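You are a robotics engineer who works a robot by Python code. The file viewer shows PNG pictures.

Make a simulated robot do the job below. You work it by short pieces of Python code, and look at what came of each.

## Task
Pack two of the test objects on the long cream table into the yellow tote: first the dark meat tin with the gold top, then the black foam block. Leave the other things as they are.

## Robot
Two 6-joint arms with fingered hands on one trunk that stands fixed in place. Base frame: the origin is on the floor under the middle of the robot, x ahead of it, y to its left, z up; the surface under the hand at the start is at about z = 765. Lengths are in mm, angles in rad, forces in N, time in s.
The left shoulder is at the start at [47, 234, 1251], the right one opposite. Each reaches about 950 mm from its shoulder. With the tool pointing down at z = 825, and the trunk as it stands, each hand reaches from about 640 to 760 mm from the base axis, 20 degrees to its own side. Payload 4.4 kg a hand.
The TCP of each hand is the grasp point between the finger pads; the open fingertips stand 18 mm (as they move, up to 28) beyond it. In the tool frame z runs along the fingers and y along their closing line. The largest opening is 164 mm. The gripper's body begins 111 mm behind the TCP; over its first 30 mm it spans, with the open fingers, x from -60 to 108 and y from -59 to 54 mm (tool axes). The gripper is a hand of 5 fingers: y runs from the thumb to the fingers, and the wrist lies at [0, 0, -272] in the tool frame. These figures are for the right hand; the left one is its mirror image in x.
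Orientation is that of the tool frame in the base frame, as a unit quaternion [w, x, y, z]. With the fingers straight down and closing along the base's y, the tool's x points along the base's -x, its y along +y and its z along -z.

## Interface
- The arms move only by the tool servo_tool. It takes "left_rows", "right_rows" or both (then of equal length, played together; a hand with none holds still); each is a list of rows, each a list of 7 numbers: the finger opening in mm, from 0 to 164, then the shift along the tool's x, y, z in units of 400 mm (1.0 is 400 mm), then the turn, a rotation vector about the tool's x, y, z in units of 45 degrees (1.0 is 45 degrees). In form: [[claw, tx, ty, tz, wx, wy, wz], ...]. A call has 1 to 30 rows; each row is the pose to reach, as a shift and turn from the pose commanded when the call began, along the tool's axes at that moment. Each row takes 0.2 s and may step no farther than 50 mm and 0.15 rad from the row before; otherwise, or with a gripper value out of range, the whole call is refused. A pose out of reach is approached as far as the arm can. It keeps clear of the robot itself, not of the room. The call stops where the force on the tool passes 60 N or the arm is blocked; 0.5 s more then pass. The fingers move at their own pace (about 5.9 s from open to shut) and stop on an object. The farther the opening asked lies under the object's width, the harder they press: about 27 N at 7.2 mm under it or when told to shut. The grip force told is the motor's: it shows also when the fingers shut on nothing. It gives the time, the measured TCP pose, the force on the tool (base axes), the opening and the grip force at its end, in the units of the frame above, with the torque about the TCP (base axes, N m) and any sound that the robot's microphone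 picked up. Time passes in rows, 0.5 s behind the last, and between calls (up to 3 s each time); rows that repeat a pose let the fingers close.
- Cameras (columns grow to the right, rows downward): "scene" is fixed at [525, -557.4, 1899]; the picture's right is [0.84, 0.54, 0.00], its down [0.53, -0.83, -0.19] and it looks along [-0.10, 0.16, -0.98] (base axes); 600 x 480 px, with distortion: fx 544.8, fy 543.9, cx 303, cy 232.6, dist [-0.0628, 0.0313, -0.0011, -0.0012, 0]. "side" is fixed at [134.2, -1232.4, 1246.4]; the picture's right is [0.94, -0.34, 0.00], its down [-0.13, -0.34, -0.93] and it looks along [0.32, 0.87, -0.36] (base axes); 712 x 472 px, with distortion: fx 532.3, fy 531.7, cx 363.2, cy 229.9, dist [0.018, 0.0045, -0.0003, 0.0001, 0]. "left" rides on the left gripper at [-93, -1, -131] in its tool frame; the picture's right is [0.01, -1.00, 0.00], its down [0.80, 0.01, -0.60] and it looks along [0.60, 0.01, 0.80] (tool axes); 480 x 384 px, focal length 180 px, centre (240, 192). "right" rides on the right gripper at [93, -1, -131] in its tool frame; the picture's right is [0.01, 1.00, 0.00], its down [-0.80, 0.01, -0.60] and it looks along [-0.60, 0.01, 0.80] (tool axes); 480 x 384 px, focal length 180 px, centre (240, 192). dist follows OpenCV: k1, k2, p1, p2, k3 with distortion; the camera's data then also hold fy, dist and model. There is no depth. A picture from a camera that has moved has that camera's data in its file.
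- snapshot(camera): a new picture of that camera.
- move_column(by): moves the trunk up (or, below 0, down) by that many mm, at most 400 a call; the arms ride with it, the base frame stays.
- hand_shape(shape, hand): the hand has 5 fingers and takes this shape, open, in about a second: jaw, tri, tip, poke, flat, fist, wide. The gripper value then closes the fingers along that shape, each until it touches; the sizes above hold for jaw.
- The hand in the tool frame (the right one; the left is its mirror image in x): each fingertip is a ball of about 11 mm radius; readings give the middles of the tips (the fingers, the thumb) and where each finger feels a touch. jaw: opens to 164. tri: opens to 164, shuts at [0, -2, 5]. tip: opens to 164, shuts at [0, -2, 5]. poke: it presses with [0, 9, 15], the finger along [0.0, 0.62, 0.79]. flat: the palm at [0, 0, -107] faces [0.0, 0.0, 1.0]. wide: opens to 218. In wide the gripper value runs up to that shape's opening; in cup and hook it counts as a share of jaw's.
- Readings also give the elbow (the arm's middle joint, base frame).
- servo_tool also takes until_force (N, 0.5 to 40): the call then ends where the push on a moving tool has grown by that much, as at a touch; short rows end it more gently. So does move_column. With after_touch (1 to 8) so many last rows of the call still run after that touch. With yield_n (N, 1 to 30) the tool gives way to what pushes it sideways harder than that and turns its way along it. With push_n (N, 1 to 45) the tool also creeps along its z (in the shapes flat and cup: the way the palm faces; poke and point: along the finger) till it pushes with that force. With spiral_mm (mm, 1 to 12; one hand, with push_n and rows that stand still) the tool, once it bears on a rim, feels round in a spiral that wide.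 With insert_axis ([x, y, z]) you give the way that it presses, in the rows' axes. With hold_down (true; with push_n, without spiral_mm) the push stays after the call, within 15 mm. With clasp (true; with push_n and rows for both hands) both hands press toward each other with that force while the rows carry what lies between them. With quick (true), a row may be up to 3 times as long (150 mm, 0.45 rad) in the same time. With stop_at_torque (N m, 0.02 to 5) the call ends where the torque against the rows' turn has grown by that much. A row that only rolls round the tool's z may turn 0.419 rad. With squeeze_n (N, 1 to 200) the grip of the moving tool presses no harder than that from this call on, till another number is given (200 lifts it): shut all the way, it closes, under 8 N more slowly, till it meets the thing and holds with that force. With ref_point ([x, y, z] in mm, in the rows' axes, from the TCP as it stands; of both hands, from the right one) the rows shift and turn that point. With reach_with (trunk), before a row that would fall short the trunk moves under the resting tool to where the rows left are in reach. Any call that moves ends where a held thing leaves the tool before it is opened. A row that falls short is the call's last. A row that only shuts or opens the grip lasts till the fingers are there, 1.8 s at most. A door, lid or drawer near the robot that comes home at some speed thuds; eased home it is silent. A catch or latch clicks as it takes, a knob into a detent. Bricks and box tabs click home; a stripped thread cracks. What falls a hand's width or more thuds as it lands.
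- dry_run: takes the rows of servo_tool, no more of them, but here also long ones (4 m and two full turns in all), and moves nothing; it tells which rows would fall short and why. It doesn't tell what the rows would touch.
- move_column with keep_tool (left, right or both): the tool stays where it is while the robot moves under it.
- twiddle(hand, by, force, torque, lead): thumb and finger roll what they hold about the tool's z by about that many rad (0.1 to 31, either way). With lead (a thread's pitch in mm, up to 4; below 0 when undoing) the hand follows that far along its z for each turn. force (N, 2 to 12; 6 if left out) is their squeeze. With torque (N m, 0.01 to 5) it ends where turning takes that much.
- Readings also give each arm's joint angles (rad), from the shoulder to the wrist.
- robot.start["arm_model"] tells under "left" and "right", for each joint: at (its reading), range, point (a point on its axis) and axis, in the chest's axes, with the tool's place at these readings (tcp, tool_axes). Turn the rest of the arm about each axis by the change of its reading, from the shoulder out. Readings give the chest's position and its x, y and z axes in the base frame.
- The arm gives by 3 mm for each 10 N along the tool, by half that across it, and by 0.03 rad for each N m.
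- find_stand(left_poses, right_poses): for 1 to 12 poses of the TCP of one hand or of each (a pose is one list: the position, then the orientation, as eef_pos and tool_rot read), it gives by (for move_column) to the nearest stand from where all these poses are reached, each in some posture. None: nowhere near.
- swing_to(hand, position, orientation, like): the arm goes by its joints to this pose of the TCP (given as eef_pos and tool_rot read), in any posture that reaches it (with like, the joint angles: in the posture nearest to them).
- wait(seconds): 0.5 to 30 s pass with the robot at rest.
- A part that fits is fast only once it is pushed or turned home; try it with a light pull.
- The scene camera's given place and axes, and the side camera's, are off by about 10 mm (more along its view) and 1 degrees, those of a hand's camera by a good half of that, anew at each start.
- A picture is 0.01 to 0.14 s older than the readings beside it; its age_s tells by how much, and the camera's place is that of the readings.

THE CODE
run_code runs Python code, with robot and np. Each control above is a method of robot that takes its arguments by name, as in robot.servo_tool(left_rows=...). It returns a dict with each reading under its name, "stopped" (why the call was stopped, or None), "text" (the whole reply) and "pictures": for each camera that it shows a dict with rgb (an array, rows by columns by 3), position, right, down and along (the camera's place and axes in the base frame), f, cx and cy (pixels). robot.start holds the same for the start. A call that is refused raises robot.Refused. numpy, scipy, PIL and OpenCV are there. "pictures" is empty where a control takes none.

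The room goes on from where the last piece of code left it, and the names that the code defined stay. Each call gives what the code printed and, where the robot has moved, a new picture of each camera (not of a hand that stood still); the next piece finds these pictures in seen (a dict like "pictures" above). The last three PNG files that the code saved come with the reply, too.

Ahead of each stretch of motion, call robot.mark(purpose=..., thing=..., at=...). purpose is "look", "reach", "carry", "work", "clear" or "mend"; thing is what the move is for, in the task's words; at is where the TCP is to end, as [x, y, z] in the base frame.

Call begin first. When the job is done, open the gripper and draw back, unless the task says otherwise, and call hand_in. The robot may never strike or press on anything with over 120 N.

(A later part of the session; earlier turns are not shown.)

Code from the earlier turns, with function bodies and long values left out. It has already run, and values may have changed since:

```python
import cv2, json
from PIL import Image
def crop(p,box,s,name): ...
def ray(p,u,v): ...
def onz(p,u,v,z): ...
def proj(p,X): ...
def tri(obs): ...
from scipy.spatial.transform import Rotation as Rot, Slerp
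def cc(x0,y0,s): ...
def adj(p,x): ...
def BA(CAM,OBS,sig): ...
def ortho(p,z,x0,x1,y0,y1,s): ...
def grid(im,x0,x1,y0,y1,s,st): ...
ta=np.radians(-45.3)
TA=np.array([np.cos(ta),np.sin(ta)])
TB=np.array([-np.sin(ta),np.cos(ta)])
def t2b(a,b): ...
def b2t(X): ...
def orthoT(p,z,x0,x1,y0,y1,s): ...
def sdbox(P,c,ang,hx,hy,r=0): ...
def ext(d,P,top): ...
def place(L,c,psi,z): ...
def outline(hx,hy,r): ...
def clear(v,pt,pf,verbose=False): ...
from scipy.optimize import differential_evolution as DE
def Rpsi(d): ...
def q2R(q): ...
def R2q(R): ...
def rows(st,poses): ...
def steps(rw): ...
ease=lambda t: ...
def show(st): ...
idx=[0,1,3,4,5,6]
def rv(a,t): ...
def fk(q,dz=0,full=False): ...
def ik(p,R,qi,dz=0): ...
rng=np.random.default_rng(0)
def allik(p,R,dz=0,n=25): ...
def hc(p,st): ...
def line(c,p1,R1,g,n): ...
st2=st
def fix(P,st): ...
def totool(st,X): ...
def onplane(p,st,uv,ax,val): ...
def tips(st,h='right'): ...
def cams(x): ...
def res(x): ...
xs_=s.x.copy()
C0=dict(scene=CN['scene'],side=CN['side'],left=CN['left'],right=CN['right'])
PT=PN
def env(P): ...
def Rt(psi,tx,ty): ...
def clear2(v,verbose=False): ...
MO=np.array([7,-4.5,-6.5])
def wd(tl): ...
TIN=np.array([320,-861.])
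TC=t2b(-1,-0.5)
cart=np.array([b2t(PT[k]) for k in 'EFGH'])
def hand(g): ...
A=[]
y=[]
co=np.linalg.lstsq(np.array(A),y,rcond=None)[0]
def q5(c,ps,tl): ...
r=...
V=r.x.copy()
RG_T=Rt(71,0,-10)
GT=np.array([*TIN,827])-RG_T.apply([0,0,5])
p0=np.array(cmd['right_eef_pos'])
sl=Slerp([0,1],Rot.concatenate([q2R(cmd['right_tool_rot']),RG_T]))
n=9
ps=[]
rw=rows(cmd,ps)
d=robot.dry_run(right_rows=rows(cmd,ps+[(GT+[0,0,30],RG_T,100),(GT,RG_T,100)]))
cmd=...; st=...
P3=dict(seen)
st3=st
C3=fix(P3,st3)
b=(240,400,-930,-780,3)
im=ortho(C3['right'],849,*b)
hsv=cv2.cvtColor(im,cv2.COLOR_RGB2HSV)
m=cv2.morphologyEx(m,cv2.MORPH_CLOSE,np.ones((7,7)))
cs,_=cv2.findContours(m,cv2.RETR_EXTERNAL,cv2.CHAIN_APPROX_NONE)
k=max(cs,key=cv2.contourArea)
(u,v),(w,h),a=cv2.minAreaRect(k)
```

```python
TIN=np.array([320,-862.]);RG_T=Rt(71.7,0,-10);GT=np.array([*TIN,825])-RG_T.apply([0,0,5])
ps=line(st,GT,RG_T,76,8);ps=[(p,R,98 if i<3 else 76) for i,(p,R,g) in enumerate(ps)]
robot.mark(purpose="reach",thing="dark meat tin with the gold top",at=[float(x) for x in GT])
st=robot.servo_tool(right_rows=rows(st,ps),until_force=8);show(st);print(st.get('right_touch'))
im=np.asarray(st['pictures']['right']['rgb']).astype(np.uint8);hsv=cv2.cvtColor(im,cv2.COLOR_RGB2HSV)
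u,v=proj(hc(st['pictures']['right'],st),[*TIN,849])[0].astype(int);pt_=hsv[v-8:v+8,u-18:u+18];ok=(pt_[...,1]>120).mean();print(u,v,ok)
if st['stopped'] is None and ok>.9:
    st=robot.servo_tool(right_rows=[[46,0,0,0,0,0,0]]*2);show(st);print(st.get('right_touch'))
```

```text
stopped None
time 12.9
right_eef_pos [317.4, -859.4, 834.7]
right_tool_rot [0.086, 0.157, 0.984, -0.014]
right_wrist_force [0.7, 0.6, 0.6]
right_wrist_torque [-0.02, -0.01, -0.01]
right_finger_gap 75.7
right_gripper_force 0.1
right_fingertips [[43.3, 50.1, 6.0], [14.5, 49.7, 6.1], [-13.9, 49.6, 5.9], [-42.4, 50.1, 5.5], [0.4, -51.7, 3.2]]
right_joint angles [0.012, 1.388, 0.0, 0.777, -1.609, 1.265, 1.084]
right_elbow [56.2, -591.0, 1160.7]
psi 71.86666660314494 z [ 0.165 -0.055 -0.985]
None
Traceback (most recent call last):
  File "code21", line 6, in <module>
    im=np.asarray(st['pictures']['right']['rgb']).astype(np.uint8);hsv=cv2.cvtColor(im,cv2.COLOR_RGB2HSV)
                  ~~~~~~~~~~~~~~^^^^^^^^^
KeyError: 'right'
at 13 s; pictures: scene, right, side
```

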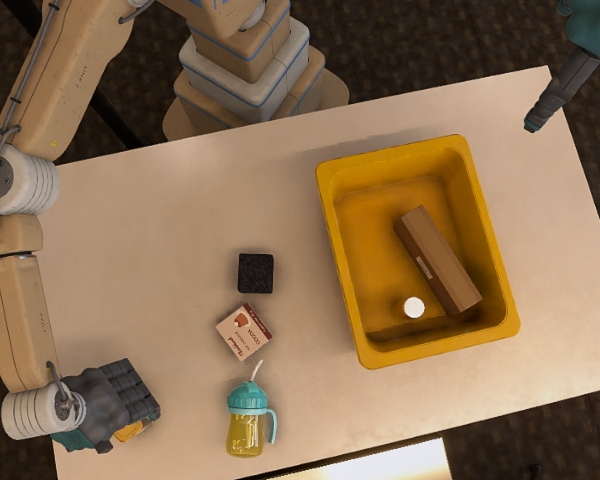

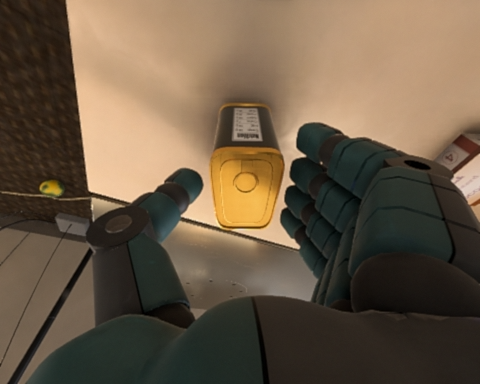

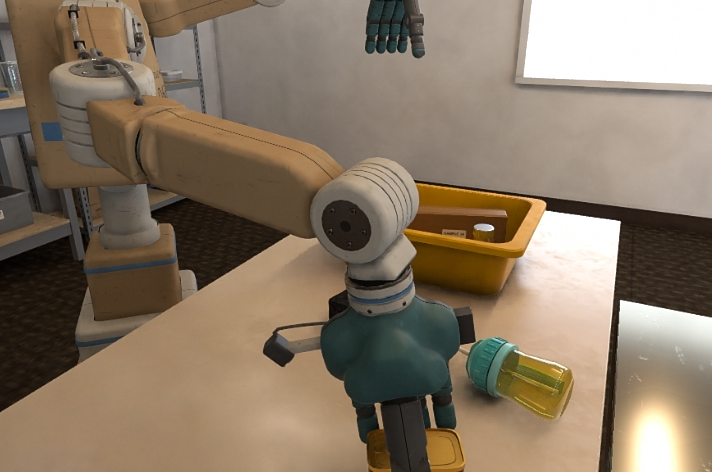

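```python
ps=line(st,GT+[0,0,1.5],RG_T,45,2);ps+=[ps[-1]]*5
st=robot.servo_tool(right_rows=rows(st,ps));show(st);print(st.get('right_touch'))
stG=st
```

```text
stopped None
time 14.5
right_eef_pos [317.9, -863.6, 831.4]
right_tool_rot [0.086, 0.16, 0.983, -0.012]
right_wrist_force [0.8, 0.5, -0.5]
right_wrist_torque [0.06, -0.03, 0.04]
right_finger_gap 51.4
right_gripper_force 24.6
right_fingertips [[42.6, 36.8, 5.3], [13.7, 36.7, 6.5], [-13.6, 36.6, 6.1], [-43.0, 37.1, 5.9], [-0.5, -36.9, 1.9]]
right_joint angles [0.058, 1.368, 0.0, 0.728, -1.641, 1.283, 1.063]
right_elbow [68.9, -585.8, 1156.6]
psi 71.53004406053012 z [ 0.165 -0.051 -0.985]
[[39.4, 26.5, 7.9], [13.4, 28.0, 6.3], [-13.8, 28.0, 5.4], [-39.8, 27.1, 4.6], [0.6, -25.9, 1.5]]
at 15 s; pictures: scene, right, side
```

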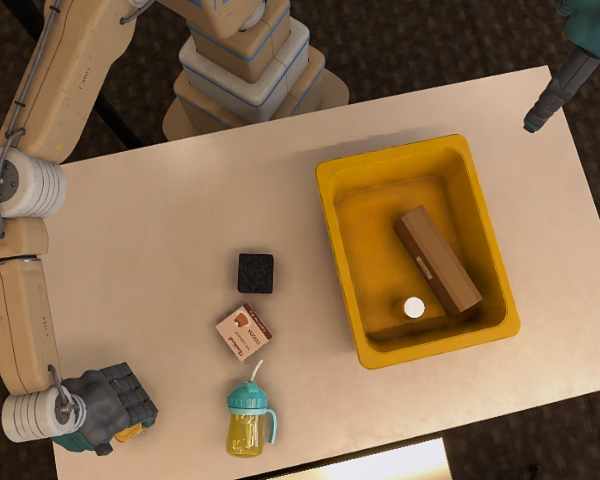

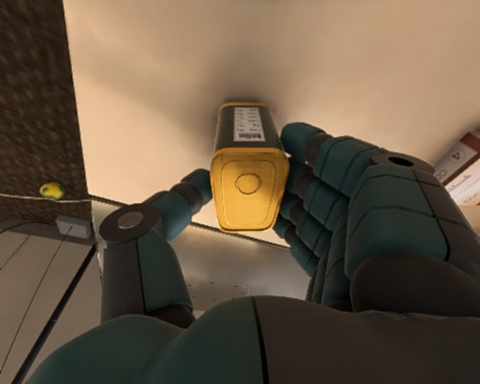

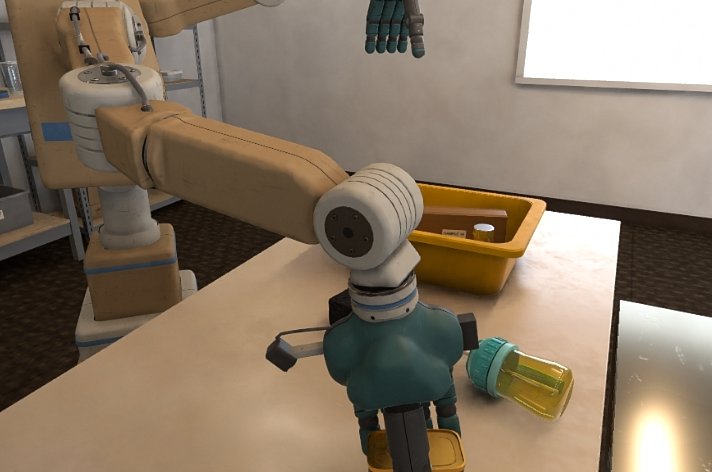

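```python
PG=dict(seen)
pt,pf=t2b(*V[:2]),t2b(*V[2:4]);FOAM=np.array([383.5,-499]);print(pt,pf)
for dz in(150,170,190):
    q=np.array(st['right_joint angles'])[idx];print('dz',dz)
    T=lambda a:Rt(a,0,-10);F=lambda a:Rt(a,-7.4,0)
    for p,R in(([*TIN,831+dz],T(71.5)),([*(TIN+pt)/2,985],T(97)),([*pt,975],T(123)),([*pt,835],T(123)),([*pt,935],T(123)),([*(pt+FOAM)/2,935],Rt(77,-3.7,-5)),([*FOAM,900],F(30)),([*FOAM,806],F(30)),([*FOAM,950],F(30)),([*(pf+FOAM)/2,950],F(82)),([*pf,950],F(135)),([*pf,810],F(135))):
        q,e=ik(np.array(p)-MO,R,q,dz);print(np.round(p),q.round(2),round(e,1),fk(q,dz,True)[2][2].round())
```

```text
[ 612.14  -372.505] [ 515.631 -273.454]
dz 150
[ 320. -862.  981.] [ 0.07  1.36  0.72 -1.66  1.29  1.06] 0.0 [  68. -587. 1303.]
[ 466. -617.  985.] [ 0.15  1.19  1.45 -1.93  1.47  1.38] 0.0 [  88. -568. 1249.]
[ 612. -373.  975.] [ 0.61  0.55  1.38 -2.5   1.81  1.1 ] 0.0 [ 254. -403. 1148.]
[ 612. -373.  835.] [ 0.55  0.43  1.1  -2.63  1.49  0.96] 0.0 [ 239. -370. 1116.]
[ 612. -373.  935.] [ 0.58  0.52  1.32 -2.55  1.73  1.06] 0.0 [ 246. -394. 1136.]
[ 498. -436.  935.] [ 0.29  0.73  1.66 -2.36  1.79  1.96] 0.0 [ 147. -471. 1130.]
[ 384. -499.  900.] [-0.11  1.03  1.82 -2.08  1.45  2.8 ] 0.0 [  20. -546. 1192.]
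[ 384. -499.  806.] [-0.09  0.79  1.63 -2.29  1.39  2.62] 0.0 [  22. -495. 1126.]
[ 384. -499.  950.] [-0.12  1.19  1.9  -1.94  1.43  2.88] 0.0 [  24. -571. 1243.]
[ 450. -386.  950.] [ 0.24  0.72  1.82 -2.23  1.9   2.  ] 0.0 [ 131. -472. 1125.]
[ 516. -273.  950.] [ 0.49  0.36  1.57 -2.58  2.01  1.01] 32.6 [ 221. -351. 1095.]
[ 516. -273.  810.] [ 0.44  0.23  1.3  -2.8   1.78  0.87] 0.0 [ 206. -309. 1074.]
dz 170
[ 320. -862. 1001.] [ 0.07  1.36  0.72 -1.66  1.29  1.06] 0.0 [  68. -587. 1323.]
[ 466. -617.  985.] [ 0.14  1.15  1.43 -1.97  1.45  1.36] 0.0 [  89. -562. 1255.]
[ 612. -373.  975.] [ 0.59  0.53  1.35 -2.52  1.77  1.08] 0.0 [ 250. -399. 1162.]
[ 612. -373.  835.] [ 0.55  0.42  1.04 -2.64  1.44  0.94] 0.0 [ 240. -365. 1135.]
[ 612. -373.  935.] [ 0.57  0.5   1.29 -2.56  1.69  1.04] 0.0 [ 243. -390. 1150.]
[ 498. -436.  935.] [ 0.28  0.7   1.63 -2.39  1.75  1.93] 0.0 [ 144. -463. 1142.]
[ 384. -499.  900.] [-0.11  0.97  1.79 -2.13  1.45  2.76] 0.0 [  20. -535. 1195.]
[ 384. -499.  806.] [-0.08  0.75  1.57 -2.32  1.36  2.59] 0.0 [  24. -484. 1136.]
[ 384. -499.  950.] [-0.11  1.12  1.87 -2.    1.44  2.85] 0.0 [  22. -562. 1241.]
[ 450. -386.  950.] [ 0.22  0.69  1.79 -2.28  1.88  1.97] 0.0 [ 126. -463. 1135.]
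[ 516. -273.  950.] [ 0.49  0.33  1.54 -2.64  2.01  0.99] 21.1 [ 221. -340. 1111.]
[ 516. -273.  810.] [ 0.44  0.22  1.24 -2.82  1.73  0.85] 0.0 [ 206. -306. 1093.]
dz 190
[ 320. -862. 1021.] [ 0.07  1.36  0.72 -1.66  1.29  1.06] 0.0 [  68. -587. 1343.]
[ 466. -617.  985.] [ 0.14  1.11  1.4  -2.01  1.44  1.34] 0.0 [  90. -556. 1262.]
[ 612. -373.  975.] [ 0.58  0.52  1.32 -2.55  1.73  1.06] 0.0 [ 246. -394. 1176.]
[ 612. -373.  835.] [ 0.56  0.4   0.97 -2.65  1.38  0.91] 0.0 [ 243. -360. 1154.]
[ 612. -373.  935.] [ 0.56  0.48  1.25 -2.58  1.64  1.02] 0.0 [ 241. -385. 1165.]
[ 498. -436.  935.] [ 0.27  0.67  1.6  -2.43  1.72  1.9 ] 0.0 [ 141. -455. 1154.]
[ 384. -499.  900.] [-0.1   0.92  1.75 -2.18  1.44  2.73] 0.0 [  19. -524. 1200.]
[ 384. -499.  806.] [-0.07  0.71  1.52 -2.35  1.33  2.55] 0.0 [  27. -474. 1147.]
[ 384. -499.  950.] [-0.11  1.06  1.84 -2.05  1.45  2.82] 0.0 [  21. -551. 1241.]
[ 450. -386.  950.] [ 0.21  0.66  1.76 -2.32  1.85  1.93] 0.0 [ 122. -455. 1147.]
[ 516. -273.  950.] [ 0.48  0.3   1.51 -2.69  2.01  0.97] 8.9 [ 220. -330. 1127.]
[ 516. -273.  810.] [ 0.45  0.21  1.17 -2.83  1.67  0.84] 0.0 [ 207. -302. 1113.]
at 15 s; pictures: none, as the robot has not moved
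```

```python
robot.mark(purpose="carry",thing="dark meat tin with the gold top",at=[612.,-372.,836.])
st=robot.move_column(by=190);show(st);print(st.get('right_touch'),st['chest position'],st['chest axes'],st['left_eef_pos'])
```

```text
stopped None
time 17.3
right_eef_pos [318.2, -865.4, 1020.5]
right_tool_rot [0.085, 0.16, 0.983, -0.012]
right_wrist_force [0.0, 0.0, -3.0]
right_wrist_torque [0.0, 0.01, -0.02]
right_finger_gap 51.4
right_gripper_force 24.1
right_fingertips [[42.6, 36.8, 5.3], [13.7, 36.7, 6.5], [-13.6, 36.6, 6.1], [-43.0, 37.1, 5.9], [-1.1, -38.1, 1.6]]
right_joint angles [0.077, 1.351, 0.0, 0.716, -1.682, 1.295, 1.065]
right_elbow [65.6, -590.2, 1340.6]
psi 71.52824303494394 z [ 0.163 -0.051 -0.985]
[[38.7, 26.8, 7.8], [13.6, 26.8, 6.1], [-14.1, 27.5, 6.3], [-39.8, 27.6, 4.5], [0.4, -25.8, 2.1]] [9.1, -9.0, 1412.1] [[1.0, 0.0001, -0.0073], [0.0, 1.0, 0.0064], [0.0073, -0.0064, 1.0]] [641.8, -31.6, 1390.3]
at 17 s; pictures: scene, right, left, side
```

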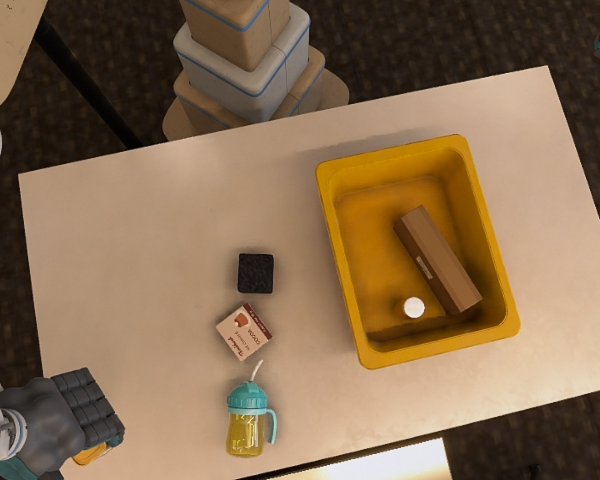

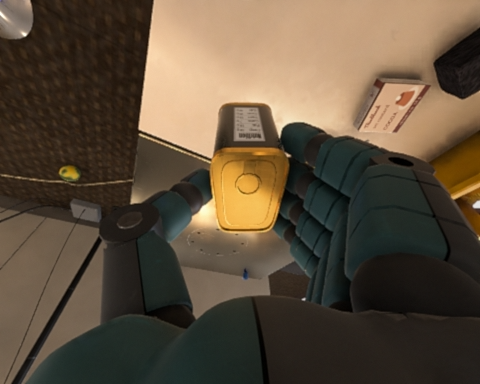

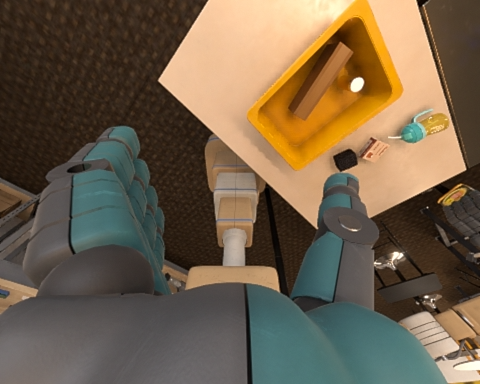

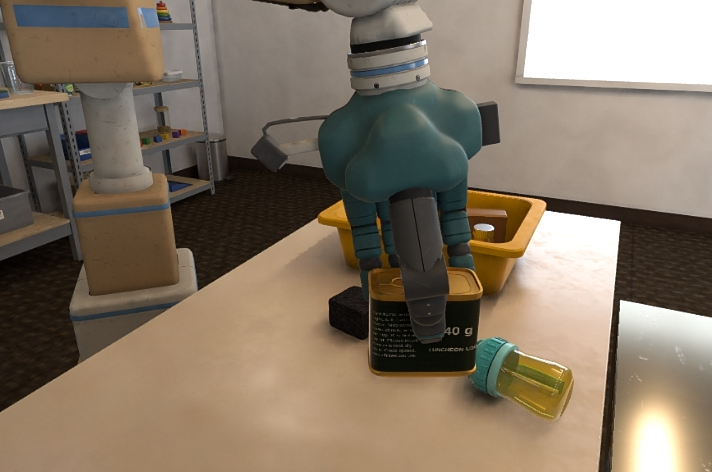

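```python
RP_T=Rt(V[4],0,-10);HP=np.array([*pt,970])-RP_T.apply([0,0.8,5])
ps=line(st,HP,RP_T,45,20);rw=rows(st,ps);print(steps(rw))
d=robot.dry_run(right_rows=rows(st,ps+[(HP-[0,0,70],RP_T,45),(HP-[0,0,145],RP_T,45)]));print(d['text'])
if d['text'].startswith('every'):
    st=robot.servo_tool(right_rows=rw);show(st);print(st.get('right_touch'),HP)
```

```text
(array([ 4., 12., 19., 25., 30., 34., 38., 40., 42., 43., 43., 42., 40., 38., 34., 30., 25., 19., 12.,  4.]), array([0.01, 0.02, 0.03, 0.04, 0.05, 0.05, 0.06, 0.06, 0.07, 0.07, 0.07, 0.07, 0.06, 0.06, 0.05, 0.05, 0.04, 0.03, 0.02, 0.01]))
every row is in reach
right fingertips at the last pose, as now bent (base frame): [[557.0, -364.0, 814.0], [581.0, -349.0, 819.0], [604.0, -333.0, 824.0], [628.0, -318.0, 829.0], [633.0, -404.0, 826.0]]
stopped None
time 22.5
right_eef_pos [611.3, -370.8, 973.5]
right_tool_rot [0.083, -0.284, 0.955, 0.024]
right_wrist_force [0.1, 0.1, -3.1]
right_wrist_torque [-0.03, -0.01, 0.0]
right_finger_gap 51.4
right_gripper_force 23.9
right_fingertips [[42.6, 36.8, 5.3], [13.7, 36.7, 6.5], [-13.6, 36.6, 6.1], [-43.0, 37.1, 5.9], [-1.1, -38.1, 1.6]]
right_joint angles [0.564, 0.503, 0.0, 1.307, -2.562, 1.719, 1.051]
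right_elbow [243.8, -392.1, 1174.8]
psi 123.11660357467098 z [ 0.145  0.093 -0.985]
[[39.5, 27.1, 7.3], [14.0, 28.3, 6.4], [-13.8, 27.5, 6.7], [-39.4, 26.5, 4.8], [0.1, -25.6, 1.7]] [ 611.853 -373.65   974.924]
at 22 s; pictures: scene, right, side
```

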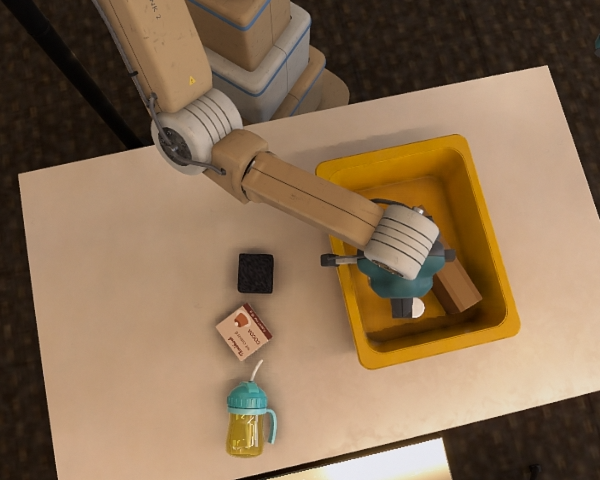

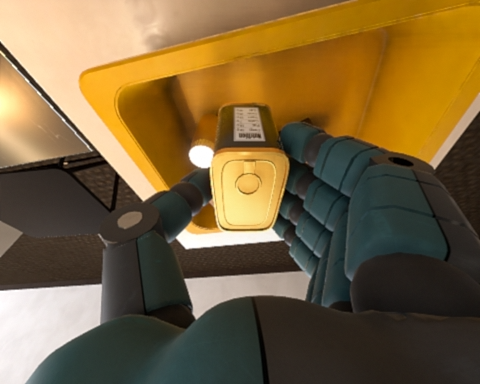

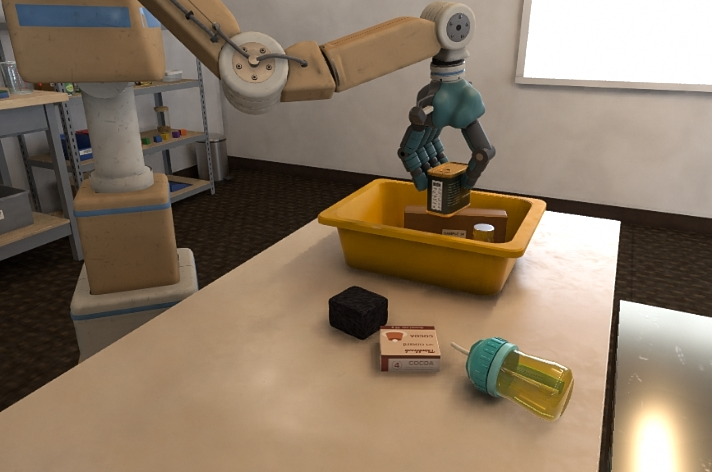

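```python
P4=dict(seen);st4=st;C4=fix(P4,st4)
def rrect(c,ang,hx,hy,r,z):
    L=[]
    for k,(sx,sy) in enumerate(((1,1),(-1,1),(-1,-1),(1,-1))):
        for a in np.linspace(0,np.pi/2,6)+k*np.pi/2: L.append([sx*(hx-r)+r*np.cos(a),sy*(hy-r)+r*np.sin(a)])
    L=np.array(L);M=np.array([[np.cos(ang),np.sin(ang)],[-np.sin(ang),np.cos(ang)]])
    return np.c_[np.array(c)[:2]+L@M,np.full(len(L),z)]
def over(p,box,s,polys,name,sph=None):
    im=Image.fromarray(np.asarray(p['rgb']).astype(np.uint8)).crop(box);im=np.array(im.resize((im.width*s,im.height*s),Image.BICUBIC))
    for X in polys:
        uv=(proj(p,X)+.5-box[:2])*s;cv2.polylines(im,[uv.round().astype(np.int32)],True,(255,0,0),1)
    if sph is not None:
        for X in sph:
            uv=(proj(p,X[:3])[0]+.5-box[:2])*s;cv2.circle(im,tuple(map(int,uv)),int(X[3]*p['f']*s/((X[:3]-p['position'])@p['along'])),(0,255,0),1)
    Image.fromarray(im).save(name)
Rn=q2R(st['right_tool_rot']);tc=np.array(st['right_eef_pos'])+Rn.apply([0,.8,5]);dzt=st['right_eef_pos'][2]-831.4
polys=[rrect(tc,np.radians(123.1),28.5,49,11,z+dzt) for z in(849,766)]+[rrect(PT['cyl'],0,20,20,20,872),rrect(TC,ta,178,135,32,884),np.array([PT[k] for k in 'EFGH'])]
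H=hand(52);SP=np.c_[Rn.apply(H[:,:3])+st['right_eef_pos'],H[:,3]]
over(C4['side'],(380,90,540,260),6,polys,'a.png',np.vstack([SP[36:]]))
over(C4['right'],(60,0,420,260),3,polys+[rrect(TC,ta,160,120,22,773),rrect(pt,np.radians(123.1),28.5,49,11,773)],'b.png')
L=robot.snapshot(camera='left')['pictures']['left'];L=adj(L,xs_[12:18])
over(L,(240,0,480,180),5,polys,'c.png')
```

```text
at 22 s; pictures: a.png, b.png, c.png
```

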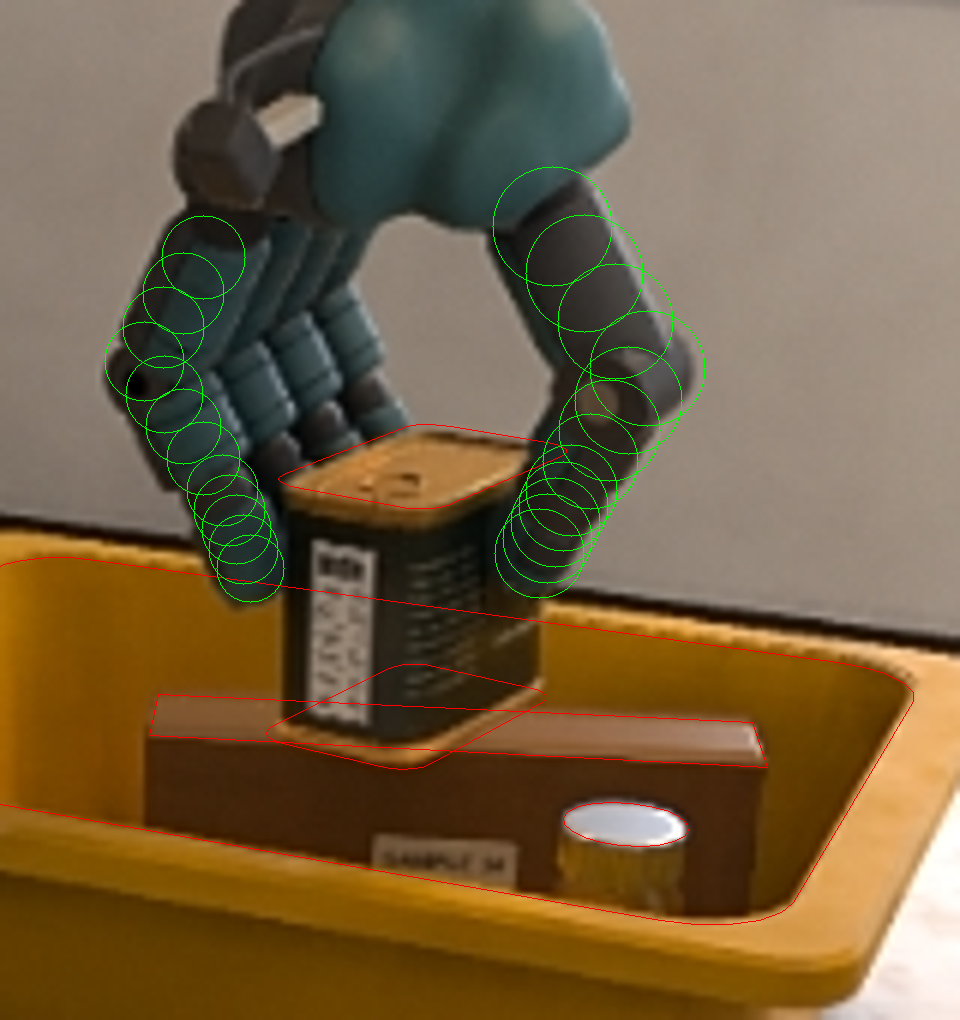

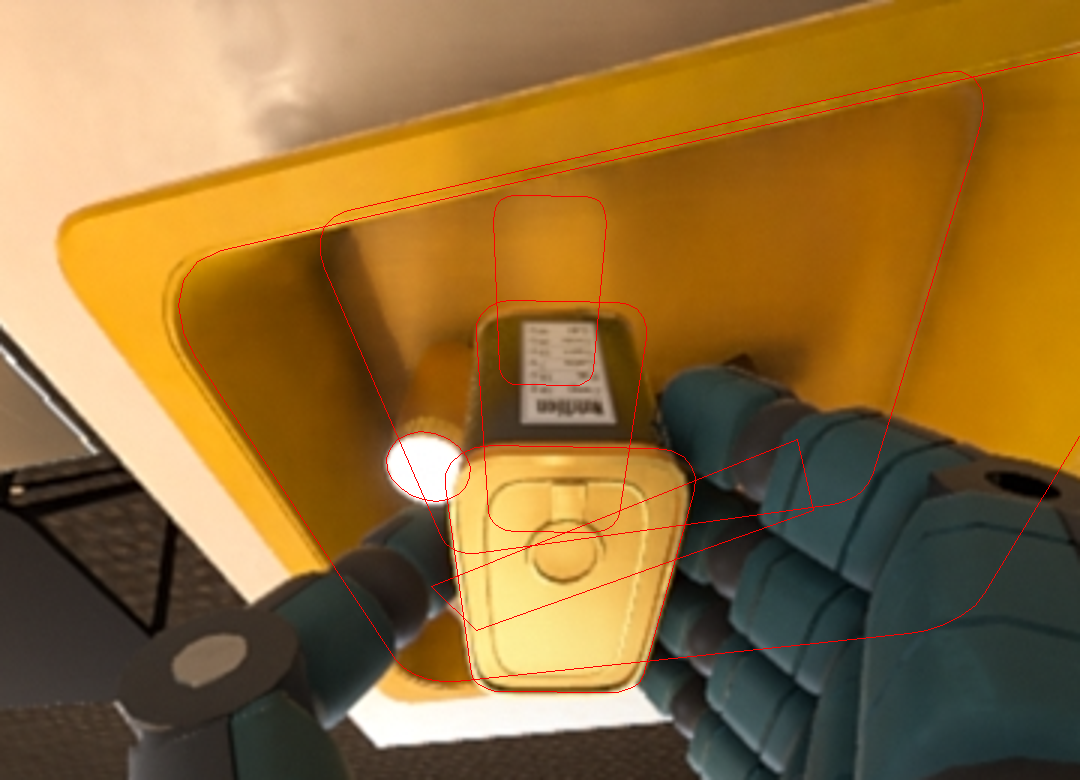

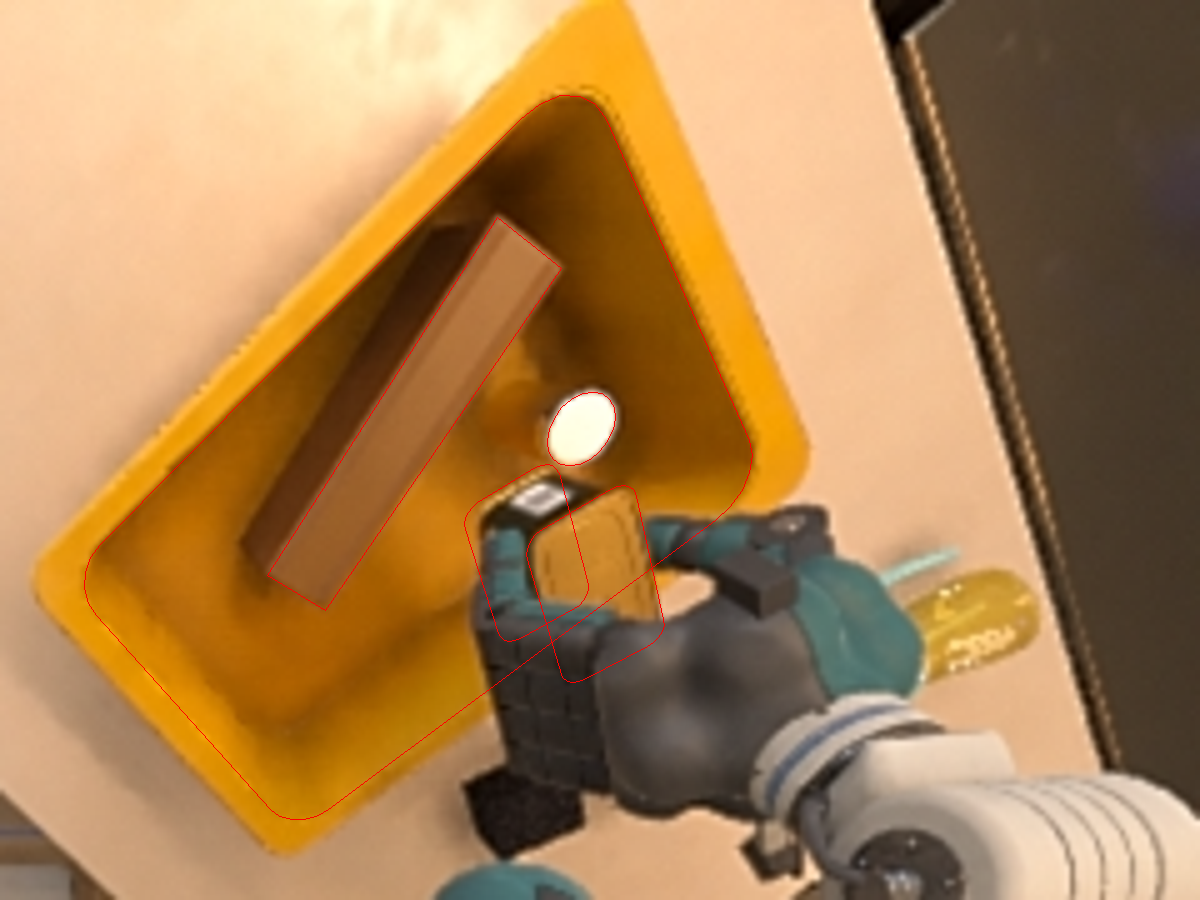

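```python
p0=np.array(st['right_eef_pos']);tgt=HP[:2]+(-1*TA-0.5*TB)
n=15;ps=[(np.r_[p0[:2]+(tgt-p0[:2])*ease(i/3),p0[2]+(826-p0[2])*i/n],RP_T,45) for i in range(1,n+1)]
st=robot.servo_tool(right_rows=rows(st,ps),until_force=3.5);show(st);print(st.get('right_touch'),tgt);print(st['text'][-400:])
```

```text
stopped stopped in row 15 (right hand): the force on the tool changed by as much as was asked; the commanded pose now lies on the row's line, as far along as the tool got
time 28.8
right_eef_pos [612.7, -374.7, 836.4]
right_tool_rot [0.083, -0.284, 0.955, 0.025]
right_wrist_force [-0.2, 0.3, -2.7]
right_wrist_torque [0.0, 0.02, 0.03]
right_finger_gap 50.9
right_gripper_force 22.6
right_fingertips [[43.3, 36.1, 5.5], [13.3, 35.9, 5.3], [-14.6, 35.8, 5.9], [-43.6, 36.3, 5.8], [-0.1, -37.2, 3.1]]
right_joint angles [0.552, 0.401, 0.0, 0.939, -2.651, 1.37, 0.897]
right_elbow [242.8, -360.5, 1155.6]
psi 123.12610170383086 z [ 0.144  0.095 -0.985]
[[38.7, 25.7, 7.0], [13.8, 27.8, 5.8], [-14.1, 27.7, 6.6], [-40.2, 26.1, 5.1], [0.2, -27.2, 2.9]] [ 610.794 -373.291]
rn about the tool's z of: [2.094, -3.84]
trunk travel left (down, up): [-667.0, 75.0]
chest position: [11.6, -4.6, 1414.3]
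chest axes: [[1.0, 0.0, -0.0092], [0.0, 1.0, 0.0031], [0.0092, -0.0031, 1.0]]
stops so far: 1, the hardest at 60 N
stopped in row 15 (right hand): the force on the tool changed by as much as was asked; the commanded pose now lies on the row's line, as far along as the tool got
at 29 s; pictures: scene, right, side
```

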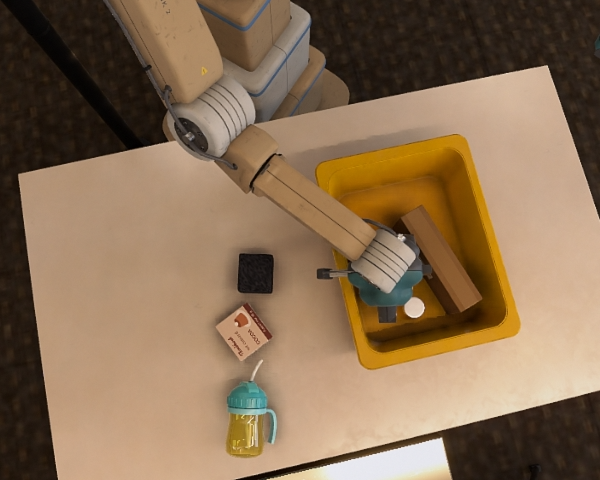

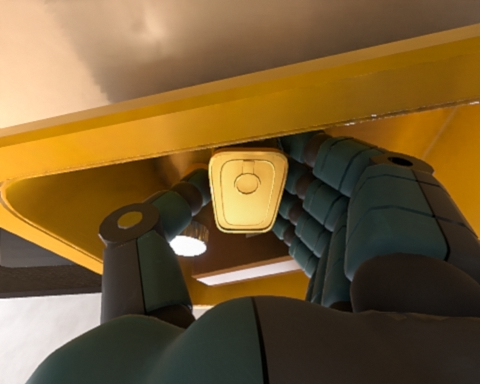

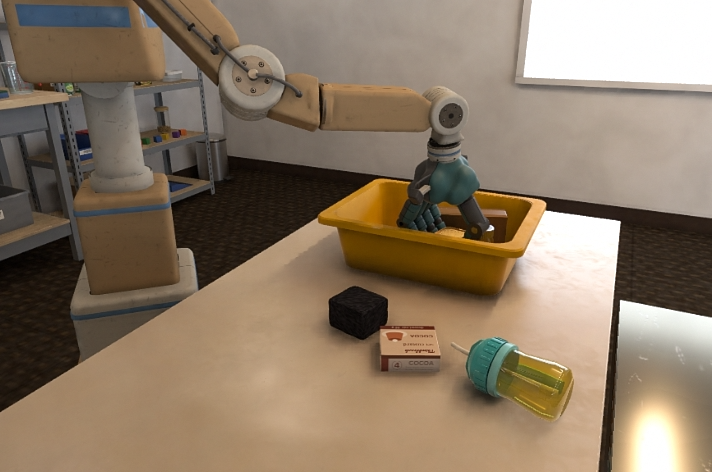

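```python
p0=np.array(st['right_eef_pos']);Rn=q2R(st['right_tool_rot'])
ps=[(p0-[0,0,1.5],Rn,45)]+[(p0-[0,0,1.5],Rn,67)]*5+[(p0+[0,0,-1.5+92*ease(i/7)],Rn,67) for i in range(1,8)]
robot.mark(purpose="clear",thing="dark meat tin with the gold top",at=[float(p0[0]),float(p0[1]),927.])
st=robot.servo_tool(right_rows=rows(st,ps));show(st);print(st['text'][-300:])
sc=dict(C0['scene'],rgb=robot.snapshot(camera='scene')['pictures']['scene']['rgb'])
def foamfit(p,z=817,b=(300,470,-580,-420,4)):
    im=ortho(p,z,*b);m=(im.max(2)<75).astype(np.uint8);m=cv2.morphologyEx(m,cv2.MORPH_OPEN,np.ones((9,9)))
    cs,_=cv2.findContours(m,cv2.RETR_EXTERNAL,cv2.CHAIN_APPROX_NONE);k=max(cs,key=cv2.contourArea)
    (u,v),(w,h),a=cv2.minAreaRect(k);print(b[0]+u/b[4],b[3]-v/b[4],w/b[4],h/b[4],a);return grid(im,*b,20)
Image.fromarray(foamfit(sc)).save('a.png')
```

```text
stopped None
time 32.6
right_eef_pos [611.3, -374.8, 925.9]
right_tool_rot [0.083, -0.284, 0.955, 0.024]
right_wrist_force [-0.4, 0.4, -0.9]
right_wrist_torque [-0.03, -0.01, 0.01]
right_finger_gap 66.5
right_gripper_force 0.1
right_fingertips [[43.3, 44.7, 5.8], [13.4, 45.3, 5.8], [-14.4, 44.4, 6.4], [-42.9, 45.0, 5.9], [-0.2, -47.4, 2.5]]
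right_joint angles [0.541, 0.468, 0.0, 1.21, -2.601, 1.611, 0.998]
right_elbow [237.5, -383.2, 1165.6]
psi 123.11660357467098 z [ 0.145  0.093 -0.985]
98]
right_elbow: [237.5, -383.2, 1165.6]
right joints allow a turn about the tool's z of: [1.92, -3.84]
trunk travel left (down, up): [-667.0, 75.0]
chest position: [11.5, -3.8, 1413.0]
chest axes: [[1.0, 0.0, -0.0089], [0.0, 1.0, 0.0029], [0.0089, -0.0029, 1.0]]
stops so far: 1, the hardest at 60 N
384.6948547363281 -500.03308868408203 80.34709167480469 71.04328918457031 59.03623962402344
at 33 s; pictures: scene, right, side, a.png
```

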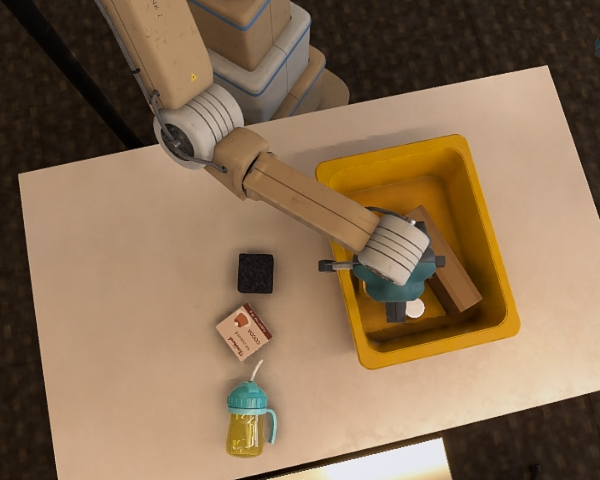

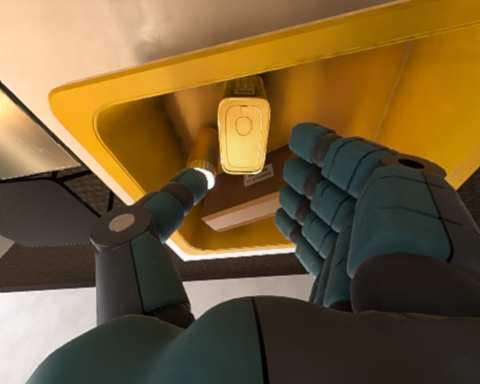

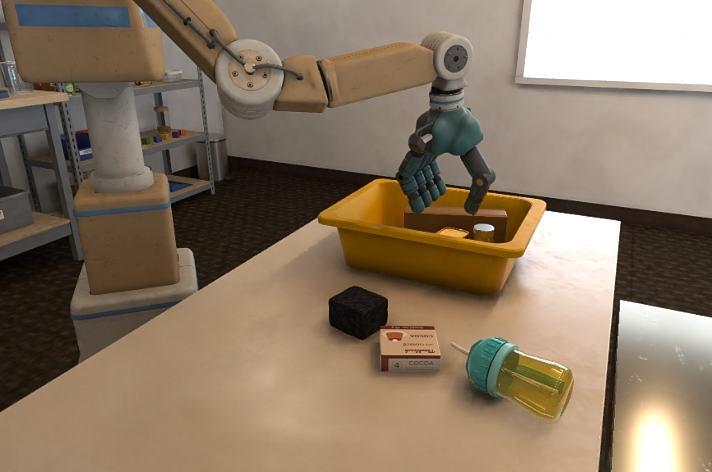

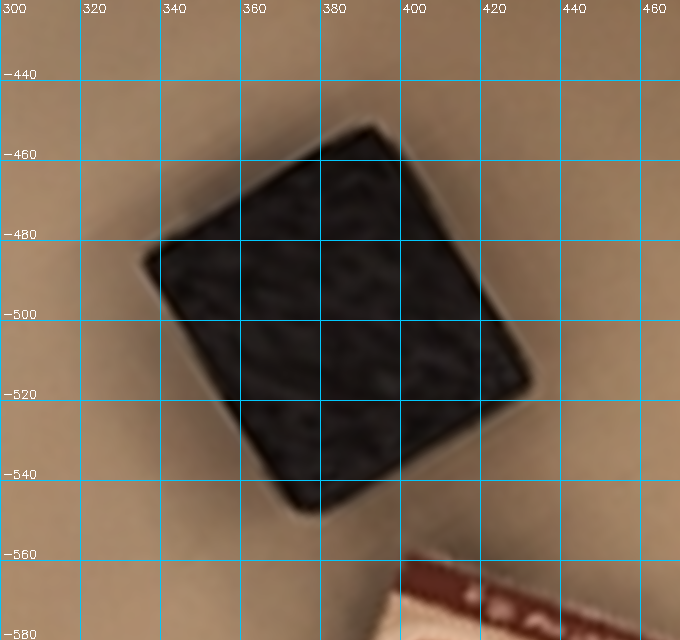

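```python
FOAM=np.array([381.7,-498.7]);RG_F=Rt(31,-7.4,0);RP_F=Rt(135,-7.4,0)
GF=np.array([*FOAM,798])-RG_F.apply([0,0,5])
p0=np.array(st['right_eef_pos']);sl=Slerp([0,1],Rot.concatenate([q2R(st['right_tool_rot']),RG_F]))
n=20;ps=[]
for i in range(1,n+1):
    t=i/n;h=ease(t/.9);z=p0[2]+6*ease(t/.25)+(862-p0[2]-6)*ease((t-.65)/.35)
    ps.append((np.r_[p0[:2]+(GF[:2]-p0[:2])*h,z],sl(h),100))
rw=rows(st,ps);print(steps(rw))
H=hand(100)
cl_=[]
for p,R,g in ps:
    X=R.apply(H[:,:3])+p;X=np.c_[b2t(X),X[:,2]];cl_.append(round((ext(sdbox(X,np.zeros(2),0,204,156,20),X,885)-H[:,3]).min()))
print(cl_)
rest=[(GF,RG_F,100),(GF+[0,0,140],RG_F,60),([*(pf+FOAM)/2,945],Rt(83,-6,0),60),([*pf,942],Rt(135,-4,0),60),([*pf,900],RP_F,60),([*pf,850],RP_F,60),([*pf,803],RP_F,60)]
d=robot.dry_run(right_rows=rows(st,ps+rest));print(d['text'])
if d['text'].startswith('every') and min(cl_)>12:
    robot.mark(purpose="reach",thing="black foam block",at=[float(x) for x in GF])
    st=robot.servo_tool(right_rows=rw);show(st)
```

```text
(array([ 2.,  7., 11., 14., 16., 18., 20., 21., 22., 22., 21., 20., 18., 17., 17., 17., 16., 14., 10.,  4.]), array([0.01, 0.04, 0.06, 0.08, 0.1 , 0.11, 0.12, 0.13, 0.13, 0.13, 0.13, 0.12, 0.11, 0.1 , 0.08, 0.06, 0.04, 0.01, 0.  , 0.  ]))
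[17, 19, 22, 24, 26, 26, 28, 30, 31, 35, 39, 46, 57, 65, 69, 72, 74, 76, 75, 75]
every row is in reach
right fingertips at the last pose, as now bent (base frame): [[453.0, -272.0, 801.0], [473.0, -252.0, 801.0], [493.0, -232.0, 801.0], [513.0, -211.0, 802.0], [548.0, -306.0, 793.0]]
stopped None
time 37.3
right_eef_pos [381.4, -499.2, 860.2]
right_tool_rot [0.032, 0.49, 0.87, 0.056]
right_wrist_force [1.2, -0.5, 0.3]
right_wrist_torque [-0.01, 0.03, 0.0]
right_finger_gap 98.5
right_gripper_force 0.0
right_fingertips [[43.7, 61.6, 6.3], [13.6, 61.7, 6.1], [-14.1, 60.5, 5.4], [-43.1, 61.7, 6.2], [0.4, -64.8, 3.1]]
right_joint angles [-0.098, 0.812, 0.0, 1.648, -2.272, 1.408, 2.618]
right_elbow [16.3, -497.9, 1172.5]
psi 31.224959179163044 z [ 0.11   0.066 -0.992]
at 37 s; pictures: scene, right, side
```

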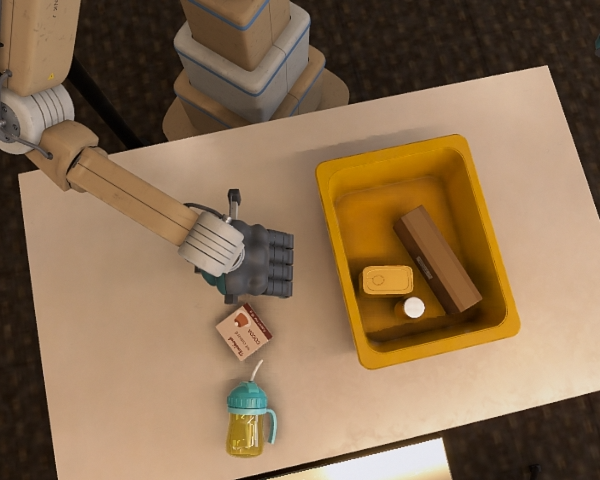

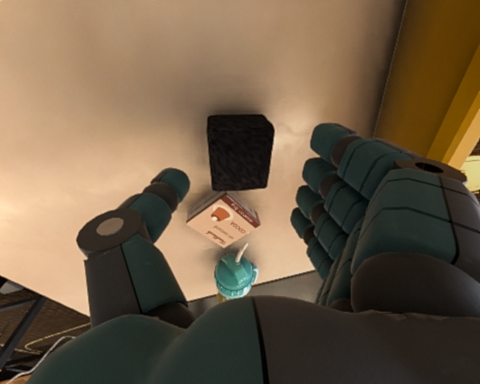

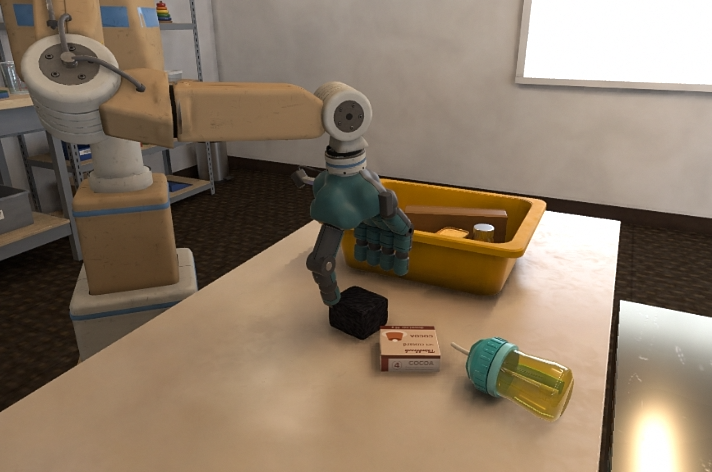

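```python
P5=dict(seen);st5=st;C5=fix(P5,st5)
pr=dict(C5['right'],rgb=(255*(np.asarray(C5['right']['rgb'])/255.)**.5))
polys=[rrect(FOAM,np.radians(31),33,37.3,2,z) for z in(817,766)]
over(pr,(180,90,310,220),7,polys,'a.png')
pr=dict(C5['side'],rgb=(255*(np.asarray(P4['side']['rgb'])/255.)**.5))
over(pr,(315,270,405,350),10,polys,'b.png')
b=(-220,220,-170,170,2)
Image.fromarray(grid(orthoT(C5['scene'],853,*b),*b,50)).save('c.png')
```

```text
at 37 s; pictures: a.png, b.png, c.png
```

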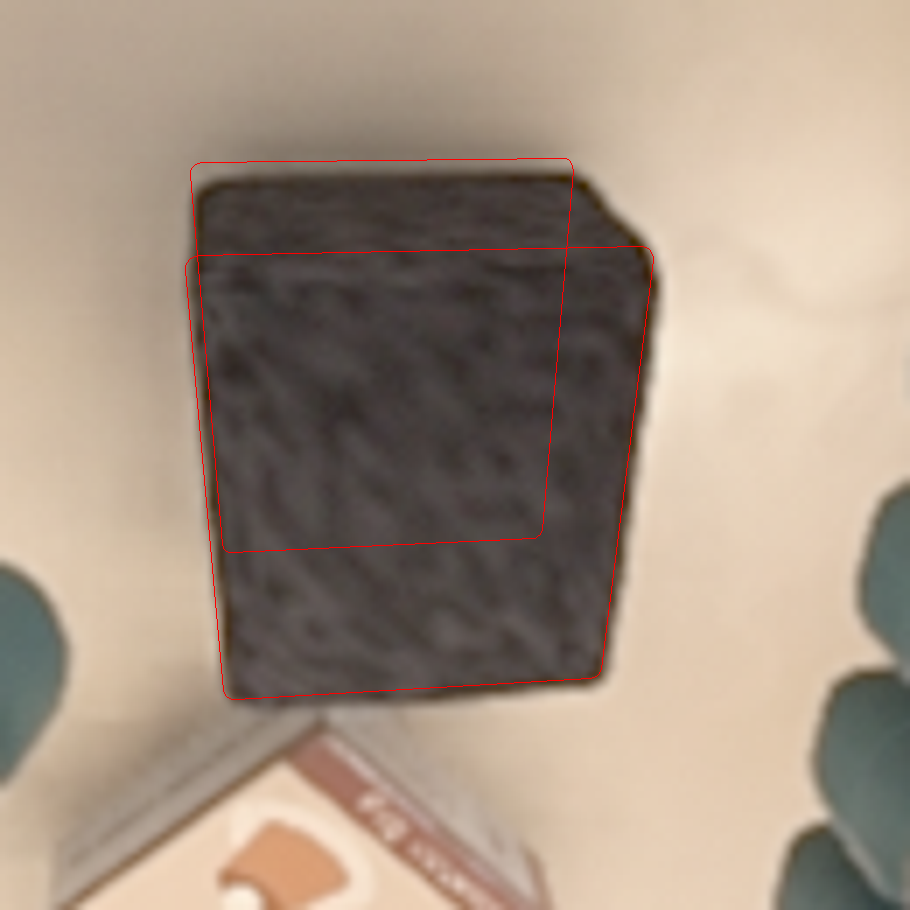

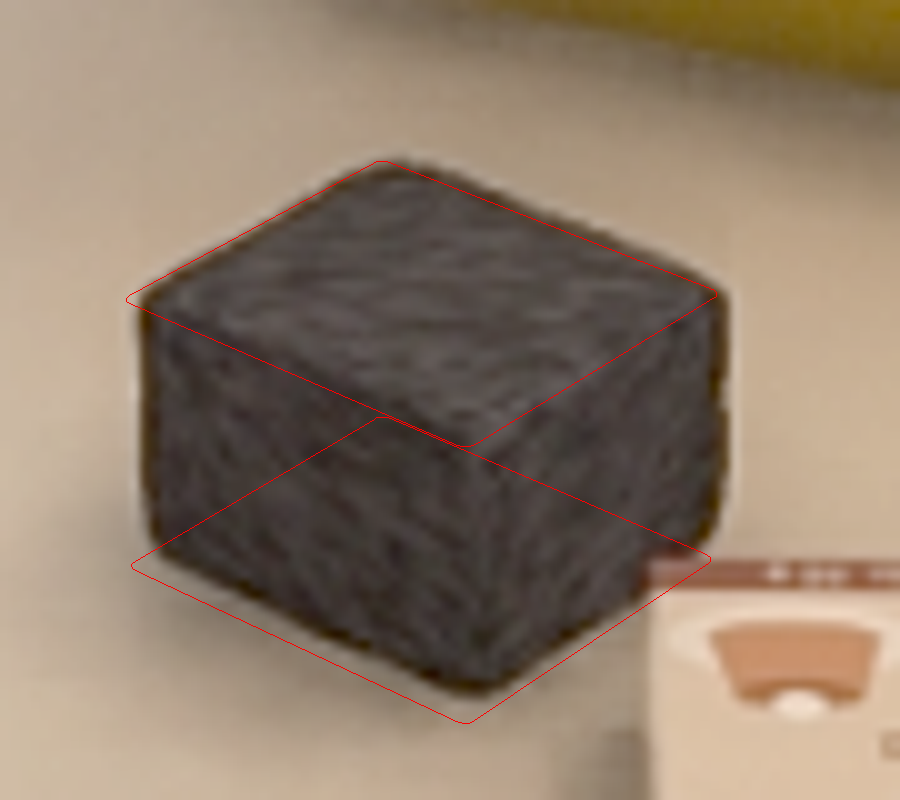

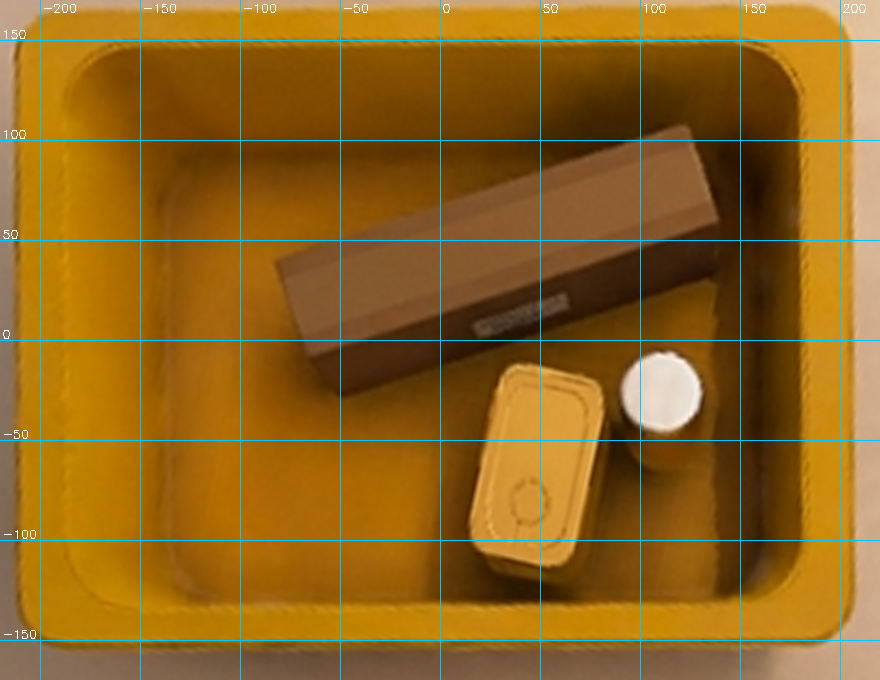

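```python
FOAM=np.array([383.3,-498.8]);GF=np.array([*FOAM,797])-RG_F.apply([0,0,5])
ps=line(st,GF,RG_F,84,8);ps=[(p,R,100 if i<4 else 84) for i,(p,R,g) in enumerate(ps)]
robot.mark(purpose="reach",thing="black foam block",at=[float(x) for x in GF])
st=robot.servo_tool(right_rows=rows(st,ps),until_force=5);show(st);print(st.get('right_touch'),GF)
pc=robot.snapshot(camera='right')['pictures']['right'];im=np.asarray(pc['rgb'])
u,v=proj(hc(pc,st),[*FOAM,817])[0].astype(int);ok=(im[v-15:v+15,u-25:u+25].max(2)<70).mean();print(u,v,ok)
if st['stopped'] is None and ok>.95:
    ps=line(st,GF,RG_F,56,2);ps+=[ps[-1]]*5
    st=robot.servo_tool(right_rows=rows(st,ps),squeeze_n=10);show(st);print(st.get('right_touch'))
```

```text
stopped None
time 40.1
right_eef_pos [383.9, -500.5, 802.3]
right_tool_rot [0.032, 0.49, 0.869, 0.056]
right_wrist_force [-0.6, 0.0, 0.3]
right_wrist_torque [0.0, -0.02, -0.03]
right_finger_gap 82.4
right_gripper_force 0.0
right_fingertips [[42.8, 52.9, 5.8], [13.2, 53.1, 5.8], [-13.5, 53.2, 5.7], [-43.0, 53.2, 6.5], [0.1, -56.1, 3.4]]
right_joint angles [-0.065, 0.698, 0.0, 1.482, -2.363, 1.328, 2.506]
right_elbow [27.0, -469.8, 1142.2]
psi 31.168359828743387 z [ 0.111  0.066 -0.992]
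None [ 382.748 -499.132  801.958]
248 190 1.0
stopped None
time 41.9
right_eef_pos [381.7, -498.1, 802.8]
right_tool_rot [0.032, 0.49, 0.869, 0.056]
right_wrist_force [-0.3, -1.0, 0.7]
right_wrist_torque [0.02, 0.01, -0.02]
right_finger_gap 55.0
right_gripper_force 3.9
right_fingertips [[43.9, 38.2, 5.9], [13.7, 38.6, 6.1], [-13.9, 37.7, 5.7], [-42.6, 37.3, 5.6], [-0.2, -40.9, 4.1]]
right_joint angles [-0.07, 0.696, 0.0, 1.489, -2.367, 1.328, 2.51]
right_elbow [24.1, -468.1, 1144.5]
psi 31.168359828743387 z [ 0.111  0.066 -0.992]
None
at 42 s; pictures: scene, right, side
```

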